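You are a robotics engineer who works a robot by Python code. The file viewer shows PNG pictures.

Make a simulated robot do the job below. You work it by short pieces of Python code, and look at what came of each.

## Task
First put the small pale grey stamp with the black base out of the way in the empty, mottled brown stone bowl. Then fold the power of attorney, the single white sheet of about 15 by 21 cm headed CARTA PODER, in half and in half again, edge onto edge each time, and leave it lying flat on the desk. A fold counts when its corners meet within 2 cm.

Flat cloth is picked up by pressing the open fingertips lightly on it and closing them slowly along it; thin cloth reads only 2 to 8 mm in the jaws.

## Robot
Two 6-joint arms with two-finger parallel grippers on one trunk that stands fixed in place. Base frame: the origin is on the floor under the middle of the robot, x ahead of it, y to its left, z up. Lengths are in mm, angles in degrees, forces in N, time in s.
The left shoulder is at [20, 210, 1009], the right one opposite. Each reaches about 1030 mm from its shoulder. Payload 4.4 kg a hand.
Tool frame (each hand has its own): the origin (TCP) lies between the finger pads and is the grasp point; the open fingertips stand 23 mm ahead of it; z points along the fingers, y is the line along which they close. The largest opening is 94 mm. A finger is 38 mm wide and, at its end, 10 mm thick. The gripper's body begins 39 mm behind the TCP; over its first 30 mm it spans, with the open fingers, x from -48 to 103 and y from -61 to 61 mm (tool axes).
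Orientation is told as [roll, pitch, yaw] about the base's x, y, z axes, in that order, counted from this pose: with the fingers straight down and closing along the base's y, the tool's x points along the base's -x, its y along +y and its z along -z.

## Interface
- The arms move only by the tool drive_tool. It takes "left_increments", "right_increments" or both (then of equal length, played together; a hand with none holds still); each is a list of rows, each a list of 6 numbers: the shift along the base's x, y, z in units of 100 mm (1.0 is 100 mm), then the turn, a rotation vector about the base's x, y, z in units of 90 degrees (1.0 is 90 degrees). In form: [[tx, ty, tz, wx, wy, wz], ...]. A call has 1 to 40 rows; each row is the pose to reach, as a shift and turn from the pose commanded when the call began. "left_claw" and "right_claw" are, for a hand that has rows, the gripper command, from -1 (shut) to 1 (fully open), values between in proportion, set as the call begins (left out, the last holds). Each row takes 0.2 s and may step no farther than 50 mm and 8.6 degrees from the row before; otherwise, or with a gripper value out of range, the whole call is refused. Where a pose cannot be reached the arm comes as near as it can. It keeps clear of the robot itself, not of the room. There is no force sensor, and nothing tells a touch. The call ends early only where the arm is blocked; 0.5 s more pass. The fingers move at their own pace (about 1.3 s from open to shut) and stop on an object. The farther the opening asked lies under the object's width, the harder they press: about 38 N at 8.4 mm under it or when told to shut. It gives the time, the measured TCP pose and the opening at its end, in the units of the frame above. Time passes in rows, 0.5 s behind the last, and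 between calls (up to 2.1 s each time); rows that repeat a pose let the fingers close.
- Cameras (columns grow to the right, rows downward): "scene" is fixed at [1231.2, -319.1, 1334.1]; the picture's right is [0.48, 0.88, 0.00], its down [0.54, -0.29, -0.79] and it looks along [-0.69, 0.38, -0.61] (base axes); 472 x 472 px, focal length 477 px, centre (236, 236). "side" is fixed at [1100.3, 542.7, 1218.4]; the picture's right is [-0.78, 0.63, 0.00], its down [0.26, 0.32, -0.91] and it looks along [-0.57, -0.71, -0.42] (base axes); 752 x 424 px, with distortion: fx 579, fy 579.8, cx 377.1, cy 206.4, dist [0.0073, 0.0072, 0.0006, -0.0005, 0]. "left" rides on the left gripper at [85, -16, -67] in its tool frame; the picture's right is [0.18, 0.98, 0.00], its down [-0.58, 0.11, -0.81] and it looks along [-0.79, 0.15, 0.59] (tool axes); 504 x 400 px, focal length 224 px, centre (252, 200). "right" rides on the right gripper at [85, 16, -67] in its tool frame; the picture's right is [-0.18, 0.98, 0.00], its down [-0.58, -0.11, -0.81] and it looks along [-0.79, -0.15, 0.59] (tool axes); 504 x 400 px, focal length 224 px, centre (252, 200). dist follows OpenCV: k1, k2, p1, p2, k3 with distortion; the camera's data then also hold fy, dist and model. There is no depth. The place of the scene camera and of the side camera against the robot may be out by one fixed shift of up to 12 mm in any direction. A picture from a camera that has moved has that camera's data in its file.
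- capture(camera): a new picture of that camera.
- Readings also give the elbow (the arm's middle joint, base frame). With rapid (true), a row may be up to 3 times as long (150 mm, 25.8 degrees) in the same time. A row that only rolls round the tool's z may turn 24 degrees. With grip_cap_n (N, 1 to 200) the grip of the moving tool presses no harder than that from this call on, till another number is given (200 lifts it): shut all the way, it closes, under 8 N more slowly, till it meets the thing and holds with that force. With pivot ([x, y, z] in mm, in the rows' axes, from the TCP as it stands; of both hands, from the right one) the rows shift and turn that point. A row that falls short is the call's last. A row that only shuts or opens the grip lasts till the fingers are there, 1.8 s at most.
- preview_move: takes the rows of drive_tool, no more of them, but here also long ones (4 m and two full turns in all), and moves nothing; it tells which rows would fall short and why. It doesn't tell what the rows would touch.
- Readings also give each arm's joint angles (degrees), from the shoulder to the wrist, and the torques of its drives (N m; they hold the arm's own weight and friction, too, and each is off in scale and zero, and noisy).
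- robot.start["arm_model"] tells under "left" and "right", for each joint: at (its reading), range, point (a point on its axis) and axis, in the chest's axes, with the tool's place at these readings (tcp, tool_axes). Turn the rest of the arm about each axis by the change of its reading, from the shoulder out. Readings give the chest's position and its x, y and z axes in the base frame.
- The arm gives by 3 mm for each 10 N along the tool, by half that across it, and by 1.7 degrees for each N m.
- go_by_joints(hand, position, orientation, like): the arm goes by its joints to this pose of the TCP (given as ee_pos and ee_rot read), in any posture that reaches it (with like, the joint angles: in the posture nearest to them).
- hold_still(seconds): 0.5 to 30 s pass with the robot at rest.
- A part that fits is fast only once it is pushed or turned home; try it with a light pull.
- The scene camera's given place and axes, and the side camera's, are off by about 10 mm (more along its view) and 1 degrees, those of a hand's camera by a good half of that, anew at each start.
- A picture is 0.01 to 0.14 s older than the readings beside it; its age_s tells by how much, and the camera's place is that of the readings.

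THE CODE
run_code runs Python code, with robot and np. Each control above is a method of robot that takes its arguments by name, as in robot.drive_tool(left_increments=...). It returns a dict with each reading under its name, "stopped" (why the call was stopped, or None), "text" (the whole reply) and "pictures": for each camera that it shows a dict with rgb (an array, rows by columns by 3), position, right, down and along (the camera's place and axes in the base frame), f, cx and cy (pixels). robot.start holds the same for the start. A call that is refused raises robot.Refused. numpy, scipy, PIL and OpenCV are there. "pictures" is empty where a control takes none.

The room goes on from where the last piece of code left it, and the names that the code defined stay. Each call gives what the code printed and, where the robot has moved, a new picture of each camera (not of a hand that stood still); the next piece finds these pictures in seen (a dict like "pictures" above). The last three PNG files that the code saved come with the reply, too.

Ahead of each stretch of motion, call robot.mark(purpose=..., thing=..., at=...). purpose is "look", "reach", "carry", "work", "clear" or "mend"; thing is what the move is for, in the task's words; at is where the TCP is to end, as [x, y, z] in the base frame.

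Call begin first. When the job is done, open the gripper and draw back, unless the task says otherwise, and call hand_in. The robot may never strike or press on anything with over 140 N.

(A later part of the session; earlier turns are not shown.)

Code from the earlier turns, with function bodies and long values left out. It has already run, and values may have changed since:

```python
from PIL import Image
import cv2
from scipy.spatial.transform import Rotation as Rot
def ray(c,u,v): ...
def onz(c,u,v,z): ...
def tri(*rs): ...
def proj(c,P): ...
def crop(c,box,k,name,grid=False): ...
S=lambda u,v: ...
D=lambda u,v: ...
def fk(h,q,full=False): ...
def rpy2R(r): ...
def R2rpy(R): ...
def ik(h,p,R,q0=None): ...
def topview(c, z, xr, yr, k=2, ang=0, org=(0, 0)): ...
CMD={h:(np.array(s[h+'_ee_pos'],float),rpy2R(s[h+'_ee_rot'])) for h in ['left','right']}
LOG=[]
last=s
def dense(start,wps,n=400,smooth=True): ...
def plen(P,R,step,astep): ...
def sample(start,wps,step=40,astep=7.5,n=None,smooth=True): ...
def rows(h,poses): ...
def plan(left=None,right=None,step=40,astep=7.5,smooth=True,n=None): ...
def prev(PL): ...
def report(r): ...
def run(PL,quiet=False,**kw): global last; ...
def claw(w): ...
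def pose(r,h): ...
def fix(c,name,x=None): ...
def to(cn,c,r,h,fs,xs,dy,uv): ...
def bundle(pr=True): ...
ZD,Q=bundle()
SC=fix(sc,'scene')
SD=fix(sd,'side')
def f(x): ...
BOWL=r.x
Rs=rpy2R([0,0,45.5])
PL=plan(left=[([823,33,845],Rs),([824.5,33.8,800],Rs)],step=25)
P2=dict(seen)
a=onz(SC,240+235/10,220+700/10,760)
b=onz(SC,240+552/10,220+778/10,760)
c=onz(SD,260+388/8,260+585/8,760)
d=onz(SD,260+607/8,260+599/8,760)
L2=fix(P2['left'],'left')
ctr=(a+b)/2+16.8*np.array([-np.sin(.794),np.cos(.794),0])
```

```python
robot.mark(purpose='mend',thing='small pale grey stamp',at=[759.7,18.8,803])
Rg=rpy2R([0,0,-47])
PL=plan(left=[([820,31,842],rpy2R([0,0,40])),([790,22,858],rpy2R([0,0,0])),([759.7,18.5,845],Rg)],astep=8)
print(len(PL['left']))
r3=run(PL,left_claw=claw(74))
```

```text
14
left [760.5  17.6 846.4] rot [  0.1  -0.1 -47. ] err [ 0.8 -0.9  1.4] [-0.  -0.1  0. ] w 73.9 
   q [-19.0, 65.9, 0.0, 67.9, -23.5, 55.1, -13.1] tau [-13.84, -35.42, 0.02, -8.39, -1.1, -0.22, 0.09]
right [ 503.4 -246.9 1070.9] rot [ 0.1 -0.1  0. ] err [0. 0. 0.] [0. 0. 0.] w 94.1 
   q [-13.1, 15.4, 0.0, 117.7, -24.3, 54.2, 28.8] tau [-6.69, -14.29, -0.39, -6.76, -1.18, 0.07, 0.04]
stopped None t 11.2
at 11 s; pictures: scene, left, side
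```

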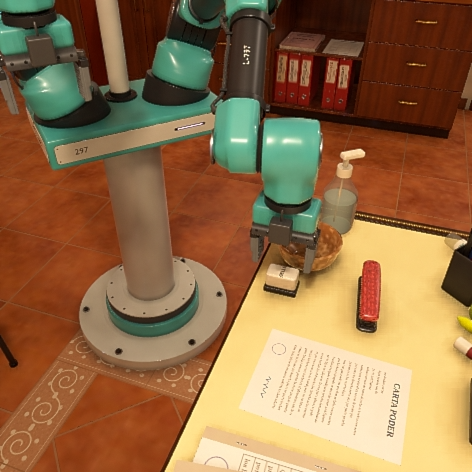

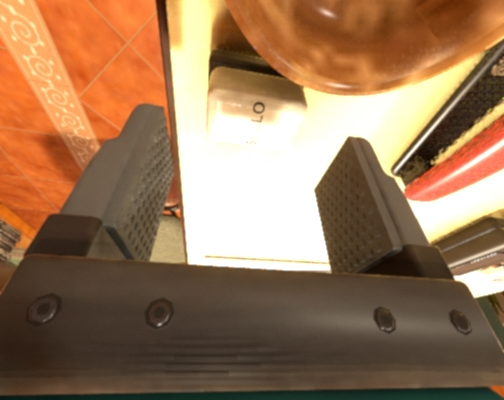

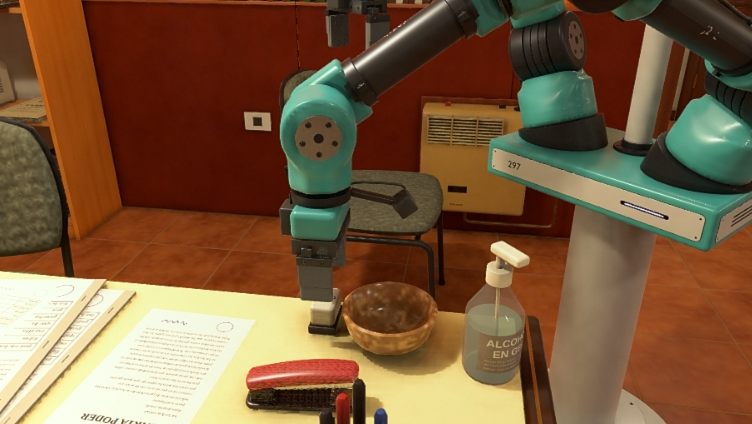

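```python
robot.mark(purpose='reach',thing='small pale grey stamp',at=[760,18.8,803])
run(plan(left=[([759.8,18.8,803],Rg)],step=18))
c=robot.capture(camera='scene')['pictures']['scene']
d=np.abs(c['rgb'].astype(int)-seen['scene']['rgb'].astype(int))[286:297,268:296].mean(); print('change at stamp base',d)
if d<22:
    r4=run({'left':[CMD['left']]},left_claw=-1,grip_cap_n=15)
```

```text
left [760.9  17.2 803.8] rot [  0.2   0.  -46.9] err [ 1.1 -1.6  0.8] [ 0.1 -0.1  0.1] w 73.9 
   q [-17.9, 68.9, 0.0, 67.9, -24.7, 52.0, -12.2] tau [-14.66, -36.74, 1.08, -8.93, -1.13, -0.26, 0.12]
right [ 503.4 -246.9 1070.9] rot [ 0.1 -0.1  0. ] err [0. 0. 0.] [0. 0. 0.] w 94.1 
   q [-13.1, 15.4, 0.0, 117.7, -24.3, 54.2, 28.8] tau [-6.66, -14.27, -0.42, -7.1, -1.21, 0.09, 0.04]
stopped None t 12.6
change at stamp base 3.054112554112554
left [760.9  17.2 803.9] rot [  0.2  -0.1 -46.9] err [ 1.1 -1.6  0.9] [ 0.1 -0.2  0.1] w 51.7 
   q [-17.9, 68.9, 0.0, 67.9, -24.7, 51.9, -12.2] tau [-15.11, -36.29, 0.29, -8.77, -1.1, -0.16, 0.13]
right [ 503.4 -246.9 1070.9] rot [ 0.1 -0.1  0. ] err [0. 0. 0.] [0. 0. 0.] w 94.1 
   q [-13.1, 15.4, 0.0, 117.7, -24.3, 54.2, 28.8] tau [-6.73, -14.56, 0.12, -6.73, -1.22, 0.13, -0.02]
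stopped None t 14.2
at 14 s; pictures: scene, left, side
```

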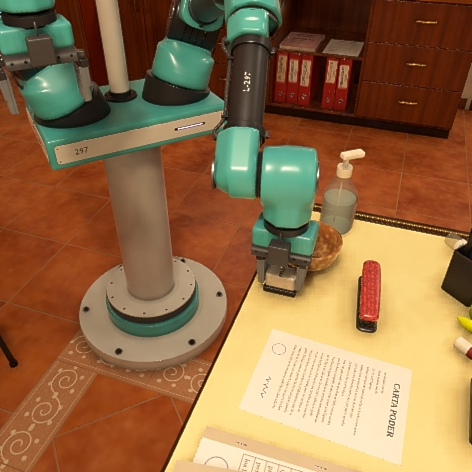

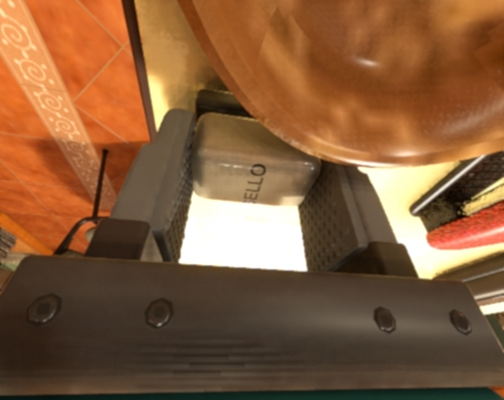

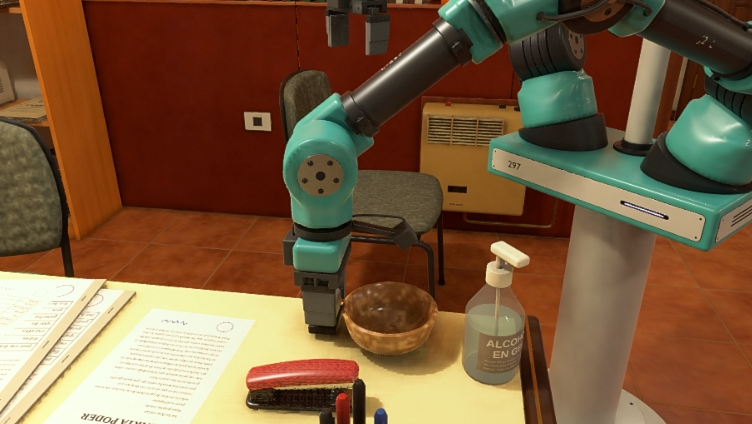

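```python
robot.mark(purpose='carry',thing='stamp into the stone bowl',at=[722,99.5,814])
Rb=rpy2R([0,0,-18])
PL=plan(left=[([760,18,858],Rg),([742,58,878],rpy2R([0,0,-33])),([722,99.5,862],Rb),([721.6,100,814],Rb)],step=24)
print(len(PL['left']))
r5=run(PL)
```

```text
11
left [721.8 100.1 817.4] rot [  0.   -0.2 -18. ] err [0.2 0.1 3.4] [-0.1 -0.2  0. ] w 51.5 
   q [-13.1, 59.6, 0.0, 83.6, -28.3, 45.0, 16.6] tau [-12.04, -28.74, -0.19, -5.47, -0.81, -0.8, 0.21]
right [ 503.3 -246.8 1071. ] rot [ 0.1 -0.1  0. ] err [-0.1  0.1  0.1] [0. 0. 0.] w 94.1 
   q [-13.1, 15.4, 0.0, 117.7, -24.3, 54.2, 28.8] tau [-6.56, -13.84, -0.13, -6.92, -1.16, 0.06, 0.06]
stopped None t 16.7
at 17 s; pictures: scene, left, side
```

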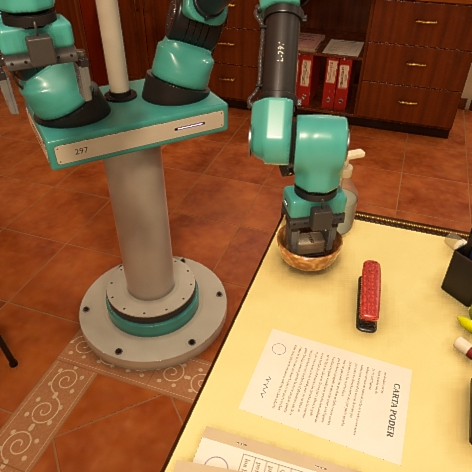

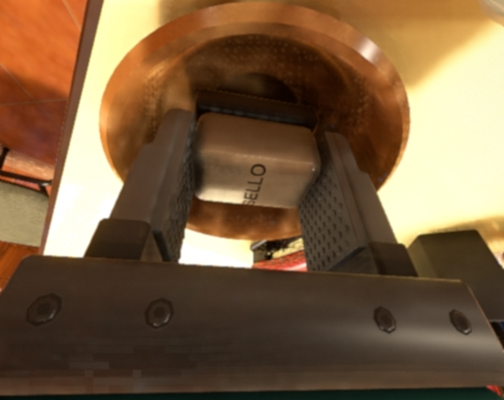

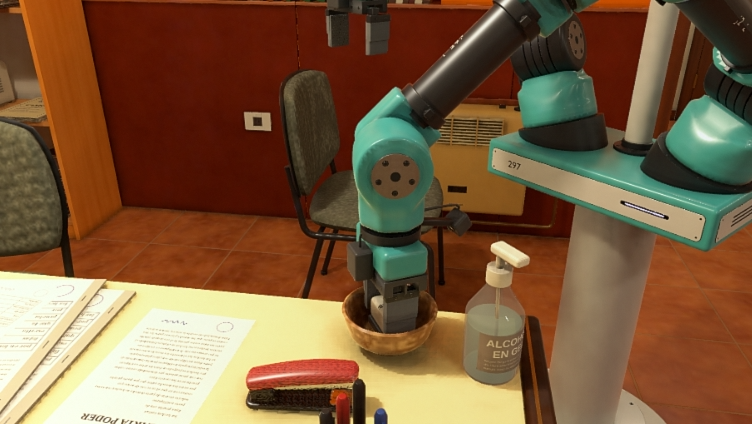

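```python
ang=np.radians(41.8); eu=np.array([np.cos(ang),np.sin(ang),0]); ev=np.array([-np.sin(ang),np.cos(ang),0]); ez=np.array([0,0,1.])
ORG=529.5*eu-586*ev+760.2*ez; DM=np.array([eu,ev,ez]).T
def W(U,V,H): return ORG+DM@np.array([U,V,H],float)
def UV(p): return (np.array(p)-ORG)@DM
def Rh(pitch=0,roll=0,yaw=0):
    # fingers along +u, camera to +v; pitch down positive; roll about the fingers
    B=np.array([[0,1,0],[0,0,1],[1,0,0]],float).T
    return DM@Rot.from_euler('z',yaw,degrees=True).as_matrix()@Rot.from_euler('y',pitch,degrees=True).as_matrix()@B@Rot.from_euler('z',roll,degrees=True).as_matrix()
def Rt(tilt,head,yaw):
    # fingers down with base yaw, then leaned so that the tips point toward base heading head
    a=np.radians(head); return Rot.from_rotvec(np.radians(tilt)*np.array([np.sin(a),-np.cos(a),0])).as_matrix()@rpy2R([0,0,yaw])
print({k:UV(v) for k,v in Q.items()})
q=None
for pitch,roll,U,V,H in [(60,0,-150,-40,150),(0,0,-110,-40,0),(0,0,-33,-40,0),(45,0,0,-20,150),(80,0,40,0,220),(90,0,60,0,200),(90,0,130,0,60),(0,0,-30,0,20),(0,0,-30,-55,0),(0,-45,-30,-30,45),(0,-90,-30,0,60),(0,-135,-30,30,45),(0,-180,-30,55,15)]:
    q,e=ik('right',W(U,V,H),Rh(pitch,roll),q); print((pitch,roll,U,V,H),q,round(e,1),UV(fk('right',q,1)[2][3]))
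q=None
for t,U,V in [(30,115,-77),(35,115,-77),(40,115,-77),(35,30,-40),(0,80,0),(0,80,-60),(15,80,-60)]:
    R=Rt(t,-17,-17); q,e=ik('left',W(U,V,0)+np.array([0,0,5])-23*R[:,2],R,q); print(t,U,V,q,round(e,1),R[:,2])
```

```text
{'A': array([60.3, -0.2,  0.1]), 'B': array([  55.8, -148.1,    0. ]), 'C': array([ 265.1, -154.5,   -0. ]), 'D': array([269.7,  -6.6,  -0. ]), 'circ': array([ 80.4, -34.5,  -0. ]), 'sello': array([107.2,  60.6,  38.5]), 'corner': array([ -0.6, 335.3,  -0. ])}
(60, 0, -150, -40, 150) [-2.8 41.   0.  98.1 -0.4 19.  47.5] 0.0 [-467.1  119.9  560.4]
(0, 0, -110, -40, 0) [ 13.   66.5   0.  104.3 -55.2 -71.3  82.6] 0.0 [-427.7   19.1  354. ]
(0, 0, -33, -40, 0) [  7.4  71.    0.   93.6 -51.2 -66.7  87. ] 0.0 [-380.    45.5  335. ]
(45, 0, 0, -20, 150) [ -2.6  50.9   0.   95.6 -93.  -10.1 140.9] 0.0 [-413.9  102.7  501.6]
(80, 0, 40, 0, 220) [-17.6  60.6   0.   54.7 -16.8  62.6  72. ] 0.0 [-314.1  185.7  475. ]
(90, 0, 60, 0, 200) [-18.4  72.2   0.   33.7 -19.2  81.2  70.8] 0.0 [-263.6  201.8  395.4]
(90, 0, 130, 0, 60) [-17.3  90.4   0.   15.2 -20.4  75.5  69.9] 29.9 [-224.5  227.8  254.2]
(0, 0, -30, 0, 20) [ 11.5  69.8   0.   80.8 118.6  60.2 -79. ] 0.0 [-407.9   25.8  332.7]
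(0, 0, -30, -55, 0) [ 14.1  73.1   0.   70.2 112.2  58.4 -70.6] 0.0 [-414.3   16.4  300.7]
(0, -45, -30, -30, 45) [  11.9   67.7    0.    78.   115.5   58.2 -118.7] 0.0 [-417.3   23.6  347.6]
(0, -90, -30, 0, 60) [  10.3   65.6    0.    83.6  119.1   59.  -167.9] 0.0 [-414.8   30.8  367.7]
(0, -135, -30, 30, 45) [   6.7   65.3    0.    72.7   90.2   49.2 -172. ] 91.2 [-395.3   47.4  379. ]
(0, -180, -30, 55, 15) [  -6.2   61.6    0.    77.1   53.1   14.8 -172. ] 166.0 [-348.5  115.7  439.2]
30 115 -77 [-18.7  90.7   0.   26.5 -27.5  41.3  13.9] 0.0 [ 0.5 -0.1 -0.9]
35 115 -77 [-18.   85.    0.   42.3 -38.2  27.6  25.3] 0.0 [ 0.5 -0.2 -0.8]
40 115 -77 [-16.4  81.9   0.   53.4 -59.6  17.2  46.1] 0.0 [ 0.6 -0.2 -0.8]
35 30 -40 [-17.6  72.9   0.   77.3 -92.   16.5  82.2] 0.0 [ 0.5 -0.2 -0.8]
0 80 0 [-18.9  93.2   0.   15.  -19.6  77.4   6.9] 9.2 [ 0.  0. -1.]
0 80 -60 [-20.8  93.9   0.   15.3 -20.9  69.9   9.4] 47.7 [ 0.  0. -1.]
15 80 -60 [-20.6  94.3   0.   15.7 -22.2  61.6  10. ] 9.1 [ 0.2 -0.1 -1. ]
at 17 s; pictures: none, as the robot has not moved
```

```python
robot.mark(purpose='clear',thing='stamp in the stone bowl',at=[724,97,868])
PL={'left':[(np.array([721.6,100,815.5]),Rb),(np.array([721.6,100,816]),Rb)]+sample((np.array([721.6,100,816]),Rb),[([722,100,850],Rb),([724,97,868],Rb)],step=22)}
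r6=run(PL,left_claw=claw(60))
def simq(h,poses,q=None,pr=True):
    q=np.array(last[h+'_joint angles']) if q is None else q; out=[]
    for p,R in poses:
        q,e=ik(h,p,R,q); out.append(np.r_[q,e])
    out=np.array(out)
    if pr: print(out[:,[0,1,3,4,5,6,7]])
    return out
Rd=Rt(34,-17,-17)
def tcp_for(R,U,V,H,w=0,hw=18.4):
    # TCP such that the lowest fingertip edge's middle is at (U,V,H)
    C=np.array([[sx*hw,sy*(w/2+10),23] for sx in(-1,1) for sy in(-1,1)])@R.T
    low=C[C[:,2]<C[:,2].min()+1.0].mean(0); low[2]=C[:,2].min()
    return W(U,V,H)-low
pL=tcp_for(Rd,118,-77,12); print(pL)
PL=plan(left=[([790,40,880],Rt(8,-17,-17)),([880,-45,850],Rt(28,-17,-17)),(pL,Rd)],
 right=[([640,-265,960],Rh(52,20,12)),(W(-125,-48,50),Rh(12,4,3)),(W(-100,-42,4),Rh(0,0,0))])
print(len(PL['left'])); simq('left',PL['left']); simq('right',PL['right']); prev(PL)
```

```text
left [723.3  96.9 870. ] rot [  0.   -0.2 -18. ] err [-0.7 -0.1  2. ] [-0.1 -0.2  0. ] w 59.8 
   q [-14.8, 56.2, 0.0, 82.3, -25.9, 49.7, 15.0] tau [-13.86, -32.12, -0.59, -7.79, -0.9, -0.24, 0.11]
right [ 503.4 -246.8 1070.9] rot [ 0.1 -0.1  0. ] err [0.  0.1 0. ] [0. 0. 0.] w 94.1 
   q [-13.1, 15.4, 0.0, 117.7, -24.3, 54.2, 28.8] tau [-6.05, -13.62, -0.81, -6.42, -1.22, -0.02, -0.03]
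stopped None t 18.5
[926.9 -63.4 801.6]
19
[[-14.9  56.6  81.3 -25.7  49.8  14.9   0. ]
 [-15.3  57.4  79.4 -25.6  49.9  15.    0. ]
 [-15.9  58.5  76.8 -25.4  50.   15.2   0. ]
 [-16.4  59.8  74.1 -25.4  50.   15.3   0. ]
 [-17.   61.2  71.2 -25.3  50.   15.5   0. ]
 [-17.4  62.7  68.2 -25.3  50.   15.7   0. ]
 [-17.9  64.   66.2 -25.9  48.5  16.2   0. ]
 [-18.3  65.3  64.3 -26.6  46.7  17.    0. ]
 [-18.7  66.8  62.3 -27.5  45.   17.8   0. ]
 [-19.1  68.3  60.3 -28.4  43.2  18.6   0. ]
 [-19.4  70.   58.2 -29.4  41.3  19.5   0. ]
 [-19.6  71.8  55.9 -30.5  39.4  20.4   0. ]
 [-19.7  73.8  53.4 -31.8  37.3  21.3   0. ]
 [-19.6  76.   50.5 -32.9  35.3  21.9   0. ]
 [-19.5  79.   45.4 -32.3  35.5  20.7   0. ]
 [-19.3  82.3  39.9 -31.4  36.   19.1   0. ]
 [-19.   86.3  32.7 -29.8  37.3  16.7   0. ]
 [-18.8  90.8  23.9 -27.5  40.1  13.4   0. ]
 [-18.8  94.2  16.7 -25.8  42.8  10.9   1. ]]
[[-12.4  15.7 116.9 -22.8  53.4  29.    0. ]
 [-10.7  16.6 115.  -19.6  52.   29.5   0. ]
 [ -8.6  17.9 112.7 -15.3  49.9  30.3   0. ]
 [ -6.6  19.4 110.7 -10.9  47.5  31.    0. ]
 [ -4.8  21.  108.9  -6.2  44.8  31.6   0. ]
 [ -3.   22.7 107.3  -1.3  41.9  32.    0. ]
 [ -1.2  24.6 105.7   4.1  39.   31.9   0. ]
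 [  0.4  26.6 104.2  10.   36.   31.3   0. ]
 [  2.   28.7 102.6  16.6  33.1  30.    0. ]
 [  3.6  30.9 101.   24.   30.5  27.8   0. ]
 [  5.9  33.5  99.   36.6  28.5  15.5   0. ]
 [  8.7  36.9  96.7  53.4  28.5  -3.9   0. ]
 [ 11.5  41.2  94.7  70.   30.9 -23.3   0. ]
 [ 13.8  46.1  93.   84.1  35.5 -40.1   0. ]
 [ 15.6  51.4  91.   94.3  41.7 -53.1   0. ]
 [ 16.9  56.8  88.5 101.1  48.7 -62.4   0. ]
 [ 17.8  62.2  85.9 106.9  55.6 -70.4   0. ]
 [ 18.3  66.2  83.6 110.4  60.9 -75.3   0. ]
 [ 18.5  68.1  82.4 111.7  63.3 -77.3   0. ]]
every row is in reach
at 19 s; pictures: scene, left, side
```

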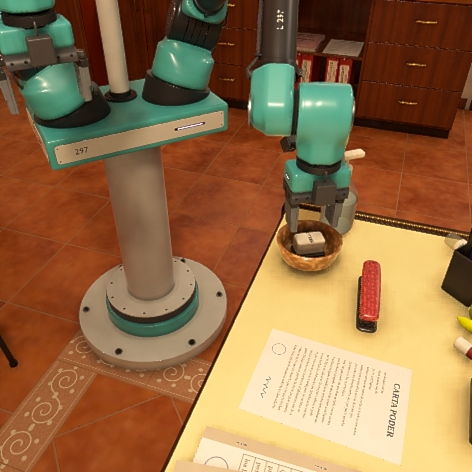

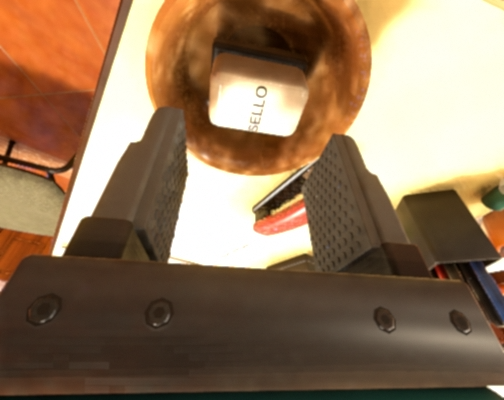

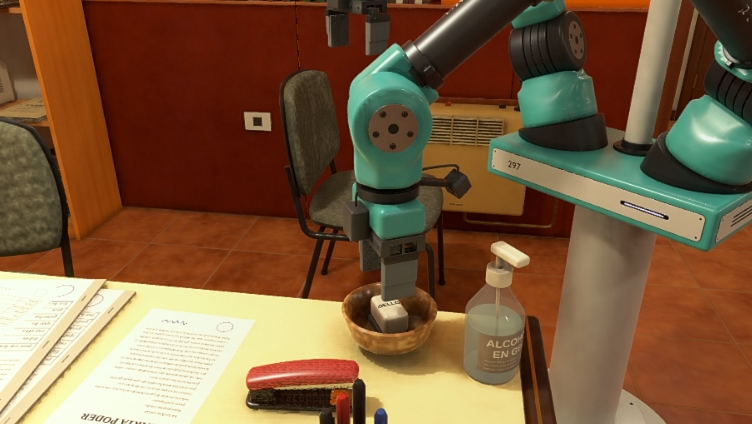

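```python
Rd=Rt(37,-17,-17)
pL=tcp_for(Rd,109,-62,10); print(pL)
PL=plan(left=[([785,45,880],Rt(8,-17,-17)),([868,-35,850],Rt(30,-17,-17)),(pL,Rd)],
 right=[([640,-265,960],Rh(52,20,12)),(W(-125,-48,50),Rh(12,4,3)),(W(-100,-42,2),Rh(0,0,0))])
o=simq('left',PL['left'],pr=False); print(o[-1])
pv=prev(PL)
if 'every row is in reach' in pv['text']:
    robot.mark(purpose='reach',thing='power of attorney sheet',at=[float(x) for x in tcp_for(Rd,109,-62,0)])
    r7=run(PL,left_claw=-1,right_claw=claw(40))
```

```text
[908.7 -57.7 799.6]
[-17.8  81.9   0.   48.3 -44.2  23.6  31.3   0. ]
every row is in reach
left [907.4 -58.3 801.2] rot [  0.4 -36.8 -17. ] err [-1.3 -0.6  1.6] [0.4 0.1 0.2] w 0.0 
   q [-17.8, 81.9, 0.0, 48.2, -44.2, 24.0, 31.3] tau [-15.53, -39.47, -0.18, -10.21, -1.1, -0.7, -0.04]
right [ 738.3 -182.2  763. ] rot [ 89.6  -0.1 -47.9] err [-0.5 -0.3  0.8] [-0.3  0.2  0.3] w 39.9 
   q [18.5, 68.2, 0.0, 82.1, 111.2, 63.0, -76.9] tau [-11.49, -29.88, -0.3, -3.14, 0.75, 0.82, 0.11]
stopped None t 22.8
at 23 s; pictures: scene, right, left, side
```

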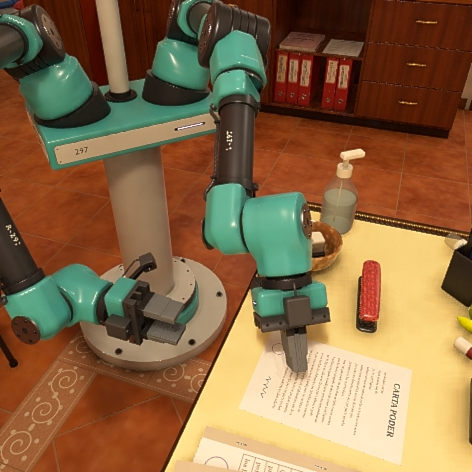

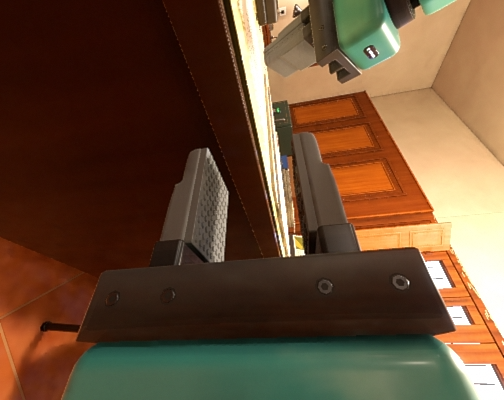

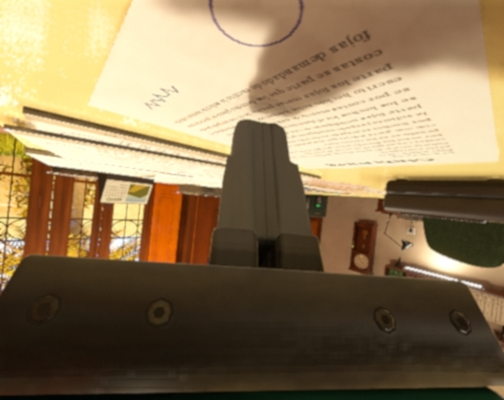

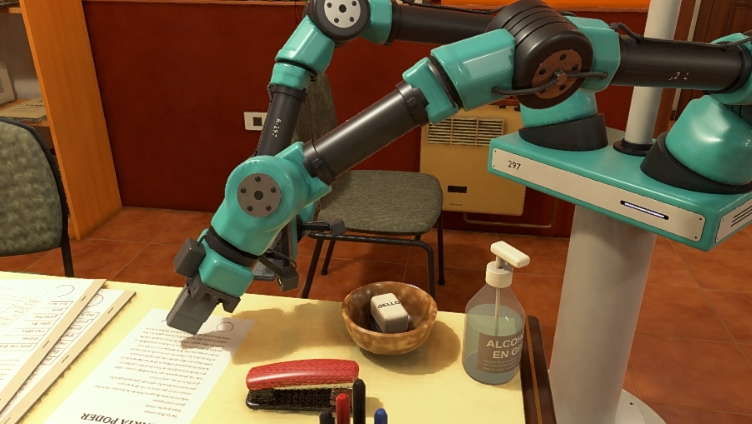

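```python
def tipH(r,h):
    p,R=pose(r,h); w=r[h+'_grip_width']
    C=np.array([[sx*18.4,sy*(w/2+10),23] for sx in(-1,1) for sy in(-1,1)])@R.T+p
    return UV(C)
r8=run(plan(left=[(tcp_for(Rd,109,-62,-2.2),Rd)],step=10))
print(tipH(r8,'left'))
```

```text
left [908.8 -58.5 790.3] rot [  0.4 -37.  -17.2] err [ 0.1 -0.8  2.9] [ 0.3 -0.1  0. ] w 0.0 
   q [-17.5, 82.8, 0.0, 47.7, -45.0, 23.3, 31.8] tau [-13.17, -34.74, -0.11, -6.88, -0.63, -0.16, -0.03]
right [ 738.2 -182.2  763.1] rot [ 89.6  -0.1 -47.9] err [-0.6 -0.3  0.9] [-0.3  0.2  0.3] w 39.9 
   q [18.5, 68.2, 0.0, 82.1, 111.2, 63.0, -76.8] tau [-10.82, -29.52, -0.26, -3.52, 0.8, 0.9, 0.0]
stopped None t 23.9
[[115.3 -92.9  22.7]
 [132.4 -82.5  22.9]
 [100.1 -67.7   0.6]
 [117.2 -57.4   0.7]]
at 24 s; pictures: scene, left, side
```

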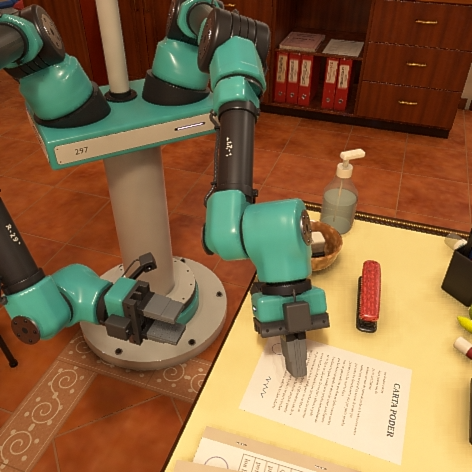

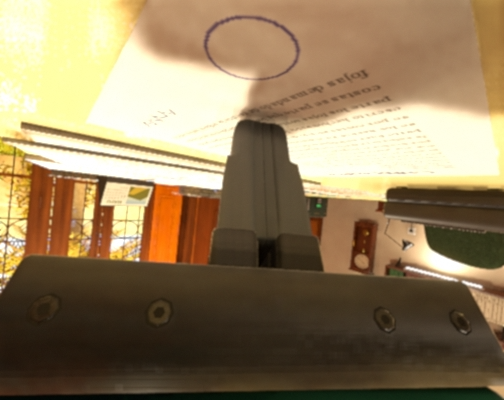

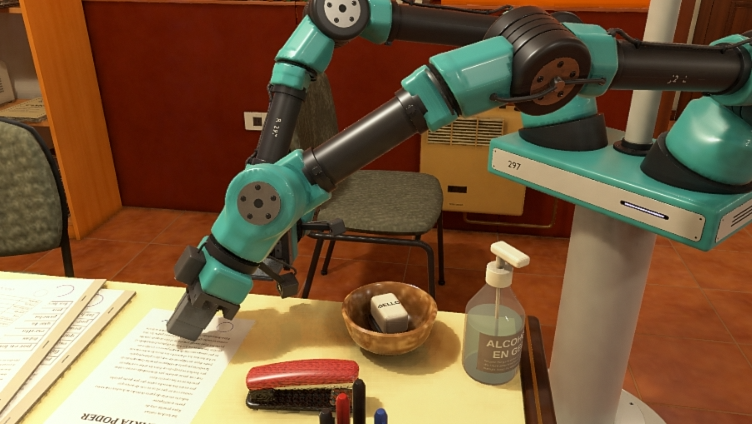

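```python
robot.mark(purpose='work',thing='slide the sheet over the desk edge',at=[float(x) for x in tcp_for(Rd,19,-30,0)])
Rd2=Rt(37,-16.3,-16.3)
r9=run(plan(left=[(tcp_for(Rd2,74,-50,-1.8),Rd2)],step=12))
print(tipH(r9,'left'))
```

```text
left [875.3 -73.4 792.1] rot [  0.  -37.2 -16.5] err [ 0.7 -1.3  4.3] [-0.1 -0.2 -0.2] w 0.0 
   q [-17.4, 77.3, 0.0, 63.9, -70.6, 17.4, 59.3] tau [-13.66, -34.85, 0.53, -7.11, -0.32, -0.24, 0.01]
right [ 738.3 -182.2  763.1] rot [ 89.6  -0.1 -47.9] err [-0.5 -0.3  0.9] [-0.3  0.2  0.3] w 39.9 
   q [18.5, 68.2, 0.0, 82.1, 111.1, 63.0, -76.8] tau [-11.53, -29.68, -0.07, -3.35, 0.82, 0.83, 0.05]
stopped None t 25.4
[[ 80.6 -81.7  24.7]
 [ 97.6 -71.2  24.7]
 [ 65.2 -56.8   2.5]
 [ 82.2 -46.2   2.5]]
at 25 s; pictures: scene, left, side
```

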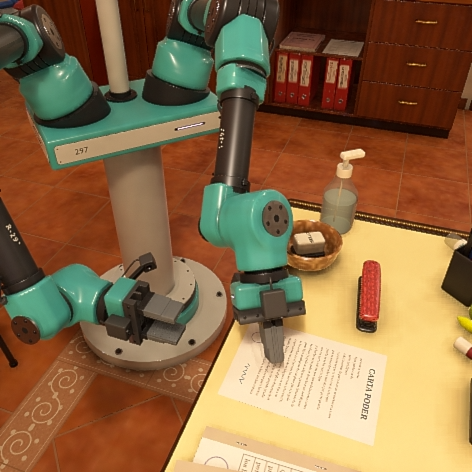

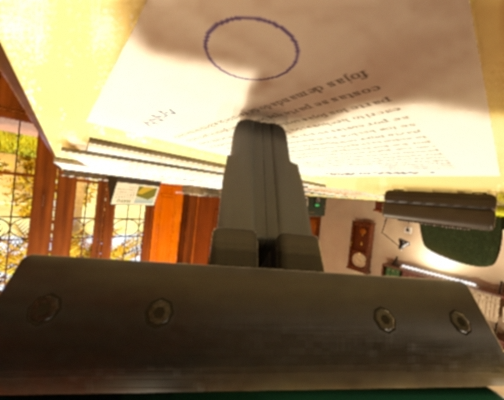

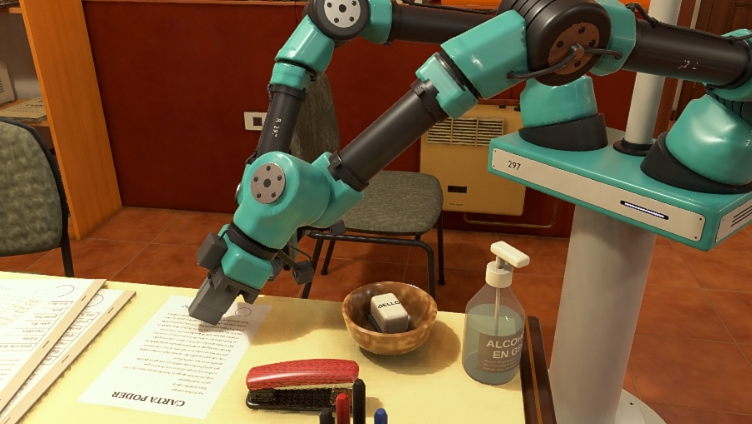

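```python
Rd3=Rt(37,-15.3,-15.3)
r10=run(plan(left=[(tcp_for(Rd3,19,-31,-1.6),Rd3)],step=14))
print(tipH(r10,'left'))
```

```text
left [821.6 -96.1 790.2] rot [  0.3 -37.3 -15.5] err [ 0.6 -1.5  2.2] [ 0.2 -0.4 -0. ] w 0.0 
   q [-17.4, 72.5, 0.0, 78.2, -101.6, 17.4, 92.6] tau [-14.09, -32.39, 0.29, -5.33, -0.3, -0.42, 0.01]
right [ 738.3 -182.1  763.1] rot [ 89.6  -0.1 -47.9] err [-0.5 -0.2  0.9] [-0.3  0.2  0.3] w 39.9 
   q [18.5, 68.2, 0.0, 82.1, 111.1, 63.0, -76.8] tau [-11.64, -29.99, -0.12, -2.98, 0.8, 0.86, 0.0]
stopped None t 27.1
[[ 26.1 -62.7  22.8]
 [ 42.9 -51.8  22.9]
 [ 10.3 -38.    0.5]
 [ 27.1 -27.2   0.6]]
at 27 s; pictures: scene, left, side
```

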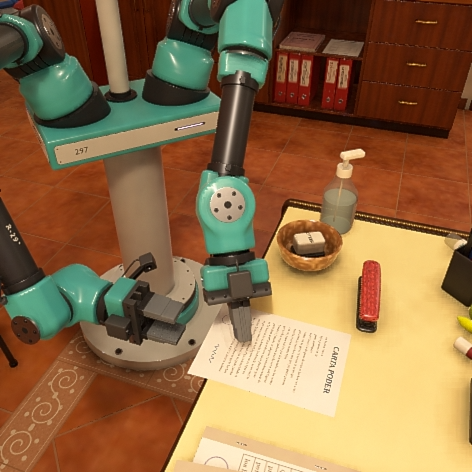

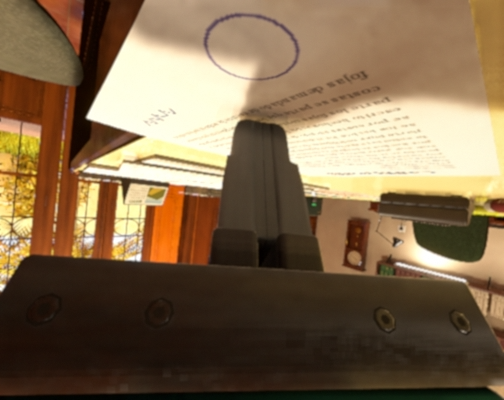

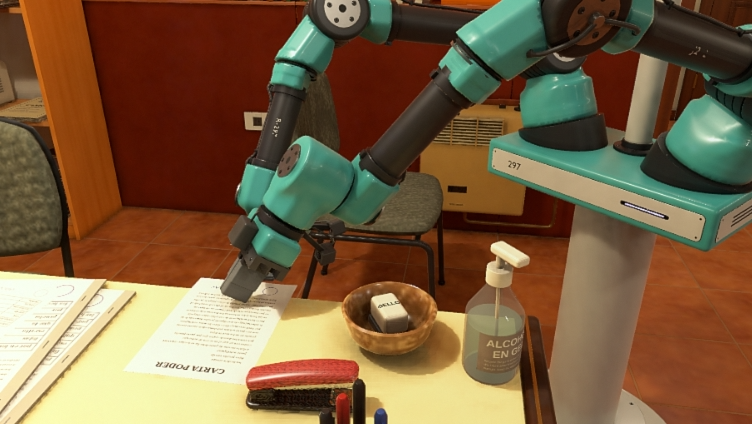

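```python
def tv(c,H=0.4,ur=(-80,220),vr=(-200,160),k=3):
    us=ur[1]-(np.arange((ur[1]-ur[0])*k)+.5)/k; vs=vr[1]-(np.arange((vr[1]-vr[0])*k)+.5)/k
    U,V=np.meshgrid(us,vs,indexing='ij')
    P=ORG+np.c_[U.ravel(),V.ravel(),np.full(U.size,H)]@DM.T
    px=(proj(c,P)-.5).astype(np.float32); px[((P-c['position'])@c['along'])<1]=-10
    im=np.ascontiguousarray(cv2.remap(c['rgb'],px[:,0].reshape(U.shape),px[:,1].reshape(U.shape),cv2.INTER_CUBIC))
    g=25
    for u in range(int(np.ceil(ur[0]/g))*g,ur[1],g):
        r=int((ur[1]-u)*k); cv2.putText(im,str(u),(2,r+4),0,.45,(0,0,255),1)
        for v in range(int(np.ceil(vr[0]/g))*g,vr[1],g): cv2.drawMarker(im,(int((vr[1]-v)*k),r),(0,0,255),0,5,1)
    for v in range(int(np.ceil(vr[0]/g))*g,vr[1],g): cv2.putText(im,str(v),(int((vr[1]-v)*k)-12,14),0,.45,(0,0,255),1)
    return im
def cap(n): return fix(robot.capture(camera=n)['pictures'][n],n)
def tv2(H=.4,name='a.png',src=None,**kw):
    src=seen if src is None else src
    Image.fromarray(np.hstack([tv(fix(src['scene'],'scene'),H,**kw),tv(fix(src['side'],'side'),H,**kw)])).save(name)
tv2(vr=(-160,100))
cr=cap('right'); crop(cr,(120,0,400,280),4,'b.png')
```

```text
at 27 s; pictures: a.png, b.png
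```

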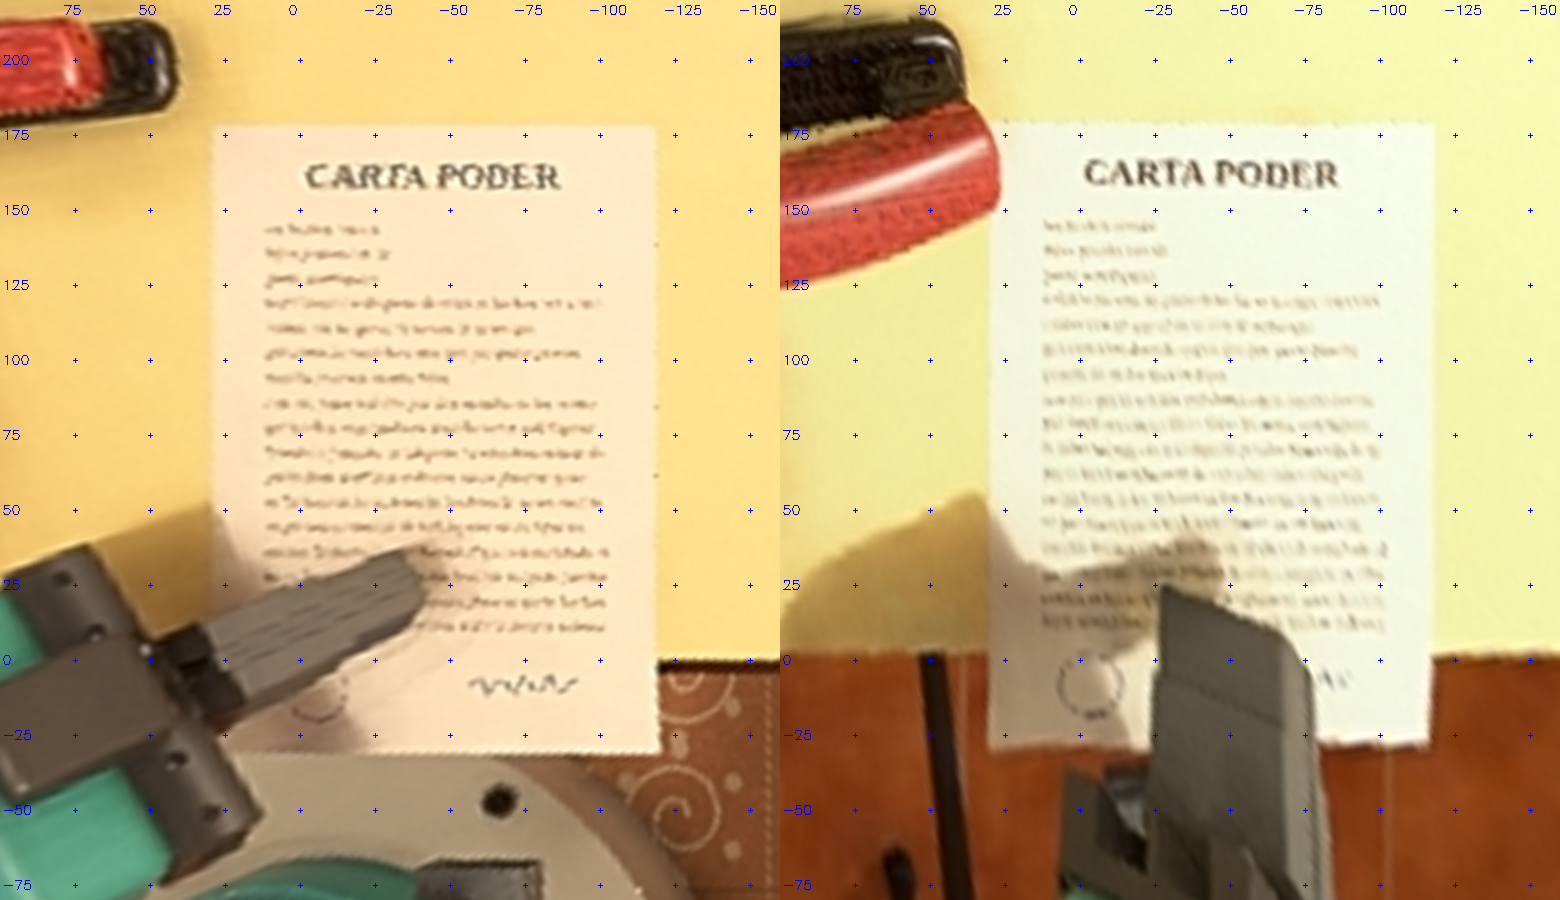

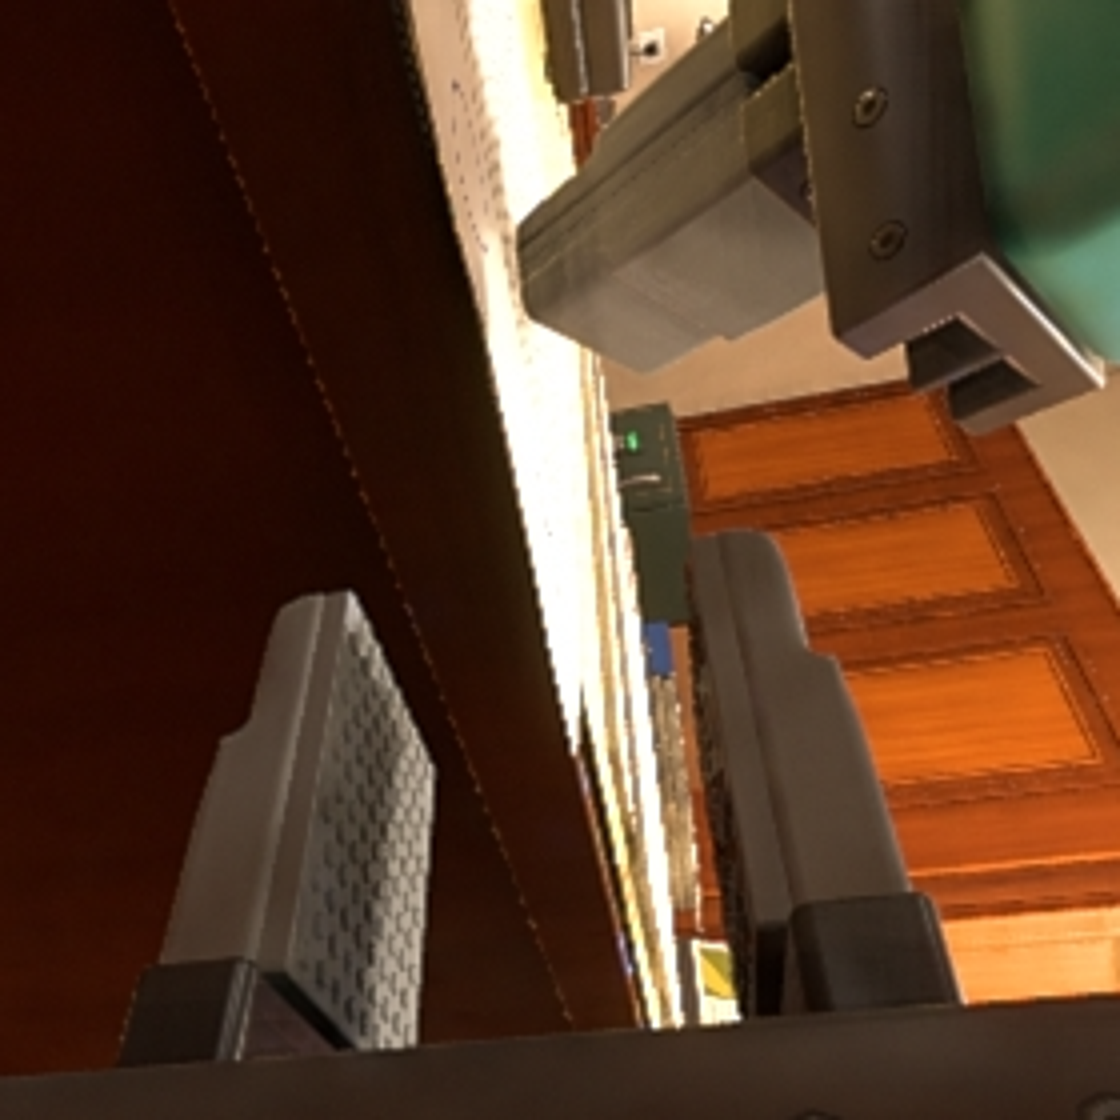

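```python
pR=W(-34,-45,0.0)
PL=plan(left=[(tcp_for(Rd3,19,-29,25),Rd3),(tcp_for(Rd3,25,50,85),Rd3),(tcp_for(Rd,35,135,115),Rd)],right=[(W(-80,-45,1),Rh()),(pR,Rh())],step=30)
o=simq('left',PL['left'],pr=False); print(o[-1])
pv=prev(PL)
if 'every row is in reach' in pv['text']:
    robot.mark(purpose='reach',thing='near edge of the sheet',at=[float(x) for x in pR])
    r11=run(PL,right_claw=claw(24))
```

```text
[  -9.3   47.7    0.   107.6 -128.9   14.9  112.3    0. ]
every row is in reach
left [721.6  40.8 906.3] rot [  0.1 -37.1 -17. ] err [-0.6  1.   1.7] [ 0.  -0.1  0.1] w 0.0 
   q [-9.3, 47.6, 0.0, 107.6, -129.3, 14.9, 112.6] tau [-12.4, -29.41, -0.47, -8.05, -0.08, -0.12, -0.06]
right [ 789.8 -140.4  759.7] rot [ 89.7  -0.1 -48.3] err [-0.2 -0.3 -0.5] [-0.3  0.2 -0.1] w 23.9 
   q [14.0, 72.5, 0.0, 72.7, 113.3, 58.7, -72.7] tau [-11.56, -30.64, 0.08, -3.8, 1.07, 0.94, 0.07]
stopped None t 29.5
at 29 s; pictures: scene, right, left, side
```

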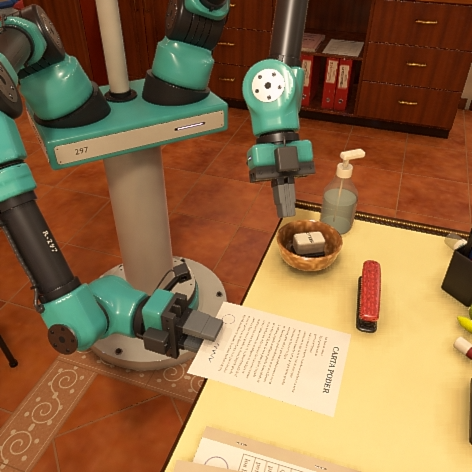

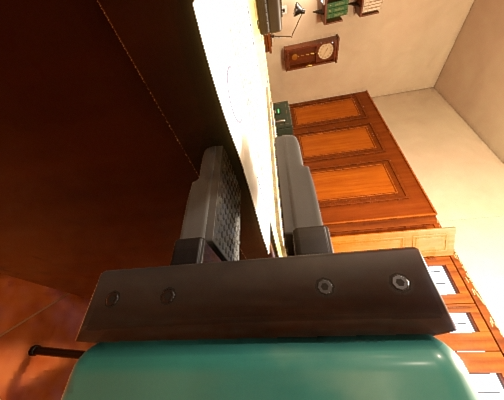

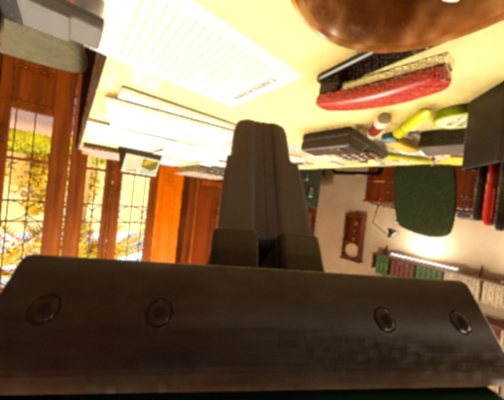

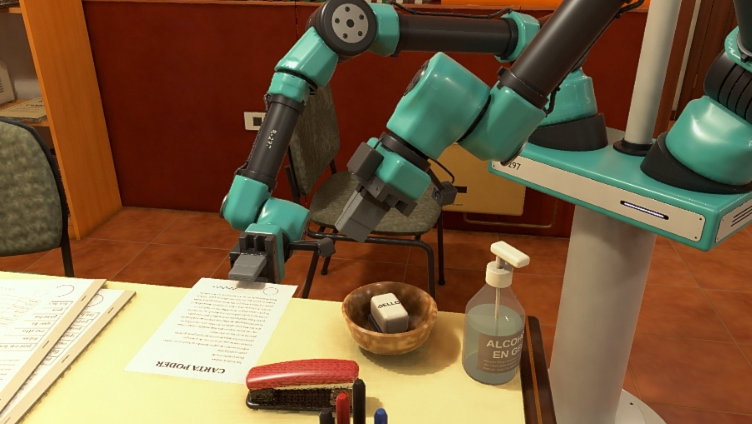

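```python
r12=run({'right':[CMD['right']]},right_claw=-1)
PL=plan(right=[(W(-30,-45,30),Rh(6,0,2)),(W(-15,-45,90),Rh(22,0,6)),(W(0,-42,150),Rh(40,0,8))],step=22,astep=5)
o=simq('right',PL['right'])
pv=prev(PL)
```

```text
left [721.8  40.6 906.2] rot [  0.1 -37.1 -17. ] err [-0.4  0.8  1.6] [ 0.  -0.1  0.1] w 0.0 
   q [-9.3, 47.7, 0.0, 107.6, -129.1, 14.9, 112.4] tau [-12.9, -29.57, 0.37, -7.11, -0.09, -0.03, 0.13]
right [ 789.9 -140.5  759.6] rot [ 90.1   0.1 -48.2] err [-0.1 -0.4 -0.6] [ 0.1 -0.  -0. ] w 1.5 
   q [14.1, 72.6, 0.0, 72.5, 113.4, 59.2, -72.6] tau [-11.64, -30.7, 0.36, -3.94, 0.96, 0.88, 0.04]
stopped None t 30.2
[[ 13.6  71.5  73.1 112.3  57.5 -71.5   0. ]
 [ 12.7  69.2  73.9 110.   54.1 -68.9   0. ]
 [ 11.2  66.3  74.5 106.1  49.  -64.4   0. ]
 [  9.5  63.9  74.4 101.1  44.  -58.8   0. ]
 [  7.6  61.8  73.8  94.6  39.4 -51.5   0. ]
 [  5.5  60.   72.9  86.3  35.4 -42.4   0. ]
 [  3.2  58.2  72.3  77.   31.6 -32.2   0. ]
 [  0.8  56.8  71.8  65.9  28.9 -20.3   0. ]
 [ -1.6  55.6  71.4  53.6  27.3  -7.2   0. ]
 [ -3.4  54.9  71.1  44.1  27.1   2.7   0. ]
 [ -4.1  54.7  71.   39.7  27.3   7.2   0. ]]
every row is in reach
at 30 s; pictures: scene, right, side
```

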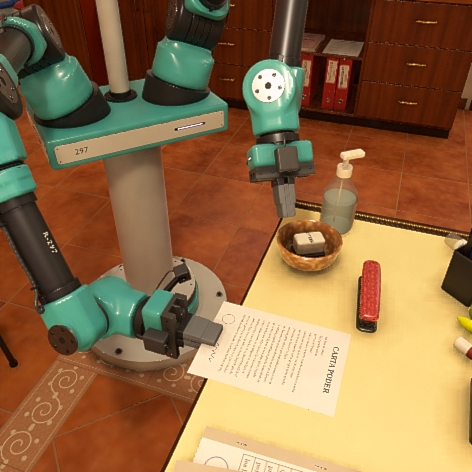

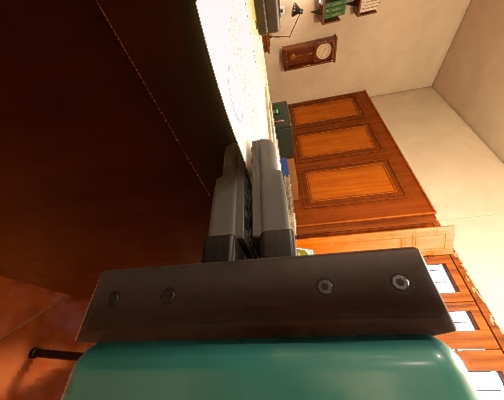

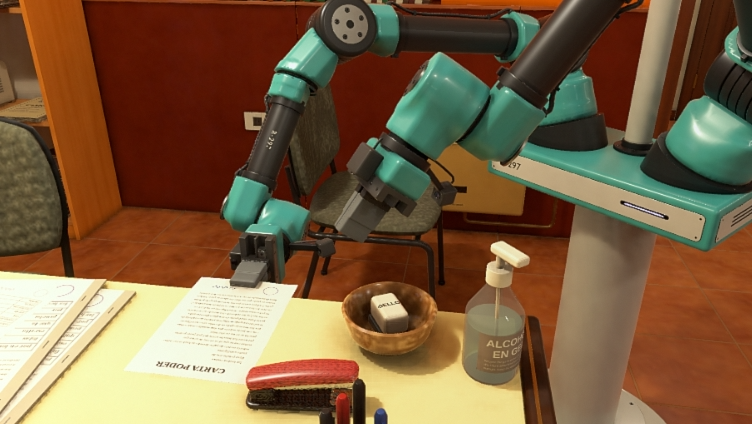

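```python
PL=plan(right=[(W(-31,-45,30),Rh(6,0,0)),(W(-15,-45,90),Rh(22,0,0)),(W(0,-43,150),Rh(40,0,0))],step=22,astep=5)
o=simq('right',PL['right'])
robot.mark(purpose='work',thing='first fold of the sheet',at=[float(x) for x in W(45,-15,208)])
r13=run(PL)
```

```text
[[ 13.6  71.4  73.4 112.9  57.5 -72.1   0. ]
 [ 12.7  69.1  74.9 112.1  54.  -70.7   0. ]
 [ 11.3  66.   76.2 110.3  48.5 -67.8   0. ]
 [  9.6  63.4  76.7 107.4  42.8 -63.7   0. ]
 [  7.8  61.2  76.4 103.   37.  -57.9   0. ]
 [  5.7  59.2  75.8  96.4  31.6 -49.9   0. ]
 [  3.3  57.4  75.   86.9  26.6 -38.9   0. ]
 [  0.6  55.9  74.3  74.1  22.6 -24.5   0. ]
 [ -2.3  54.7  74.   58.2  20.   -7.2   0. ]
 [ -4.3  53.9  74.1  45.4  19.    6.6   0. ]
 [ -5.2  53.7  74.3  39.5  18.9  12.8   0. ]]
left [721.8  40.6 906.2] rot [  0.1 -37.1 -17. ] err [-0.4  0.8  1.6] [ 0.  -0.1  0.1] w 0.0 
   q [-9.3, 47.7, 0.0, 107.6, -129.1, 14.9, 112.4] tau [-12.3, -29.91, 0.72, -7.11, -0.05, 0.04, 0.03]
right [ 814.4 -115.4  911.7] rot [ 50.   -0.2 -48.2] err [0.4 0.6 1.5] [-0.1 -0.1  0. ] w 1.5 
   q [-5.3, 53.7, 0.0, 74.2, 39.3, 18.9, 13.0] tau [-11.09, -29.18, -0.61, -6.88, -0.36, -0.09, 0.02]
stopped None t 32.9
at 33 s; pictures: scene, right, side
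```

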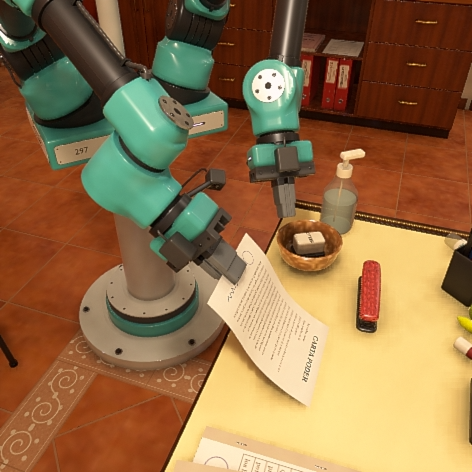

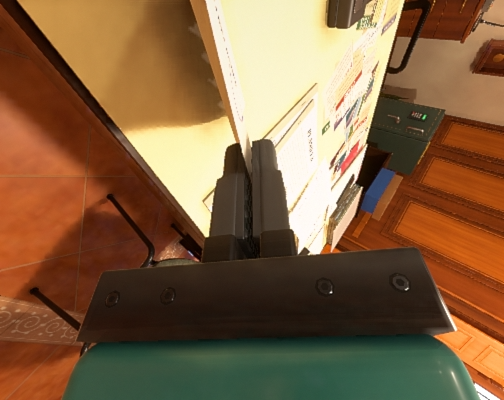

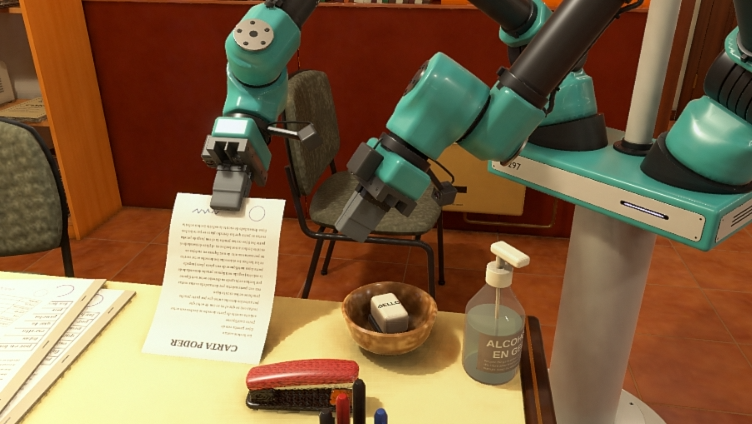

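```python
P3=dict(seen)
def pv_(c,V,ur=(-80,220),hr=(-20,240),k=3):
    us=ur[0]+(np.arange((ur[1]-ur[0])*k)+.5)/k; hs=hr[1]-(np.arange((hr[1]-hr[0])*k)+.5)/k
    H,U=np.meshgrid(hs,us,indexing='ij')
    P=ORG+np.c_[U.ravel(),np.full(U.size,V),H.ravel()]@DM.T
    px=(proj(c,P)-.5).astype(np.float32); px[((P-c['position'])@c['along'])<1]=-10
    im=np.ascontiguousarray(cv2.remap(c['rgb'],px[:,0].reshape(U.shape),px[:,1].reshape(U.shape),cv2.INTER_CUBIC))
    g=25
    for h in range(int(np.ceil(hr[0]/g))*g,hr[1],g):
        r=int((hr[1]-h)*k); cv2.putText(im,str(h),(2,r+4),0,.45,(0,0,255),1)
        for u in range(int(np.ceil(ur[0]/g))*g,ur[1],g): cv2.drawMarker(im,(int((u-ur[0])*k),r),(0,0,255),0,5,1)
    for u in range(int(np.ceil(ur[0]/g))*g,ur[1],g): cv2.putText(im,str(u),(int((u-ur[0])*k)-12,14),0,.45,(0,0,255),1)
    return im
Image.fromarray(pv_(fix(P3['scene'],'scene'),-117,(-30,170),(-20,180),5)).save('a.png')
crop(P3['side'],(120,170,320,380),6,'b.png'); crop(P3['right'],(90,0,330,200),6,'c.png')
```

```text
at 33 s; pictures: a.png, b.png, c.png
```

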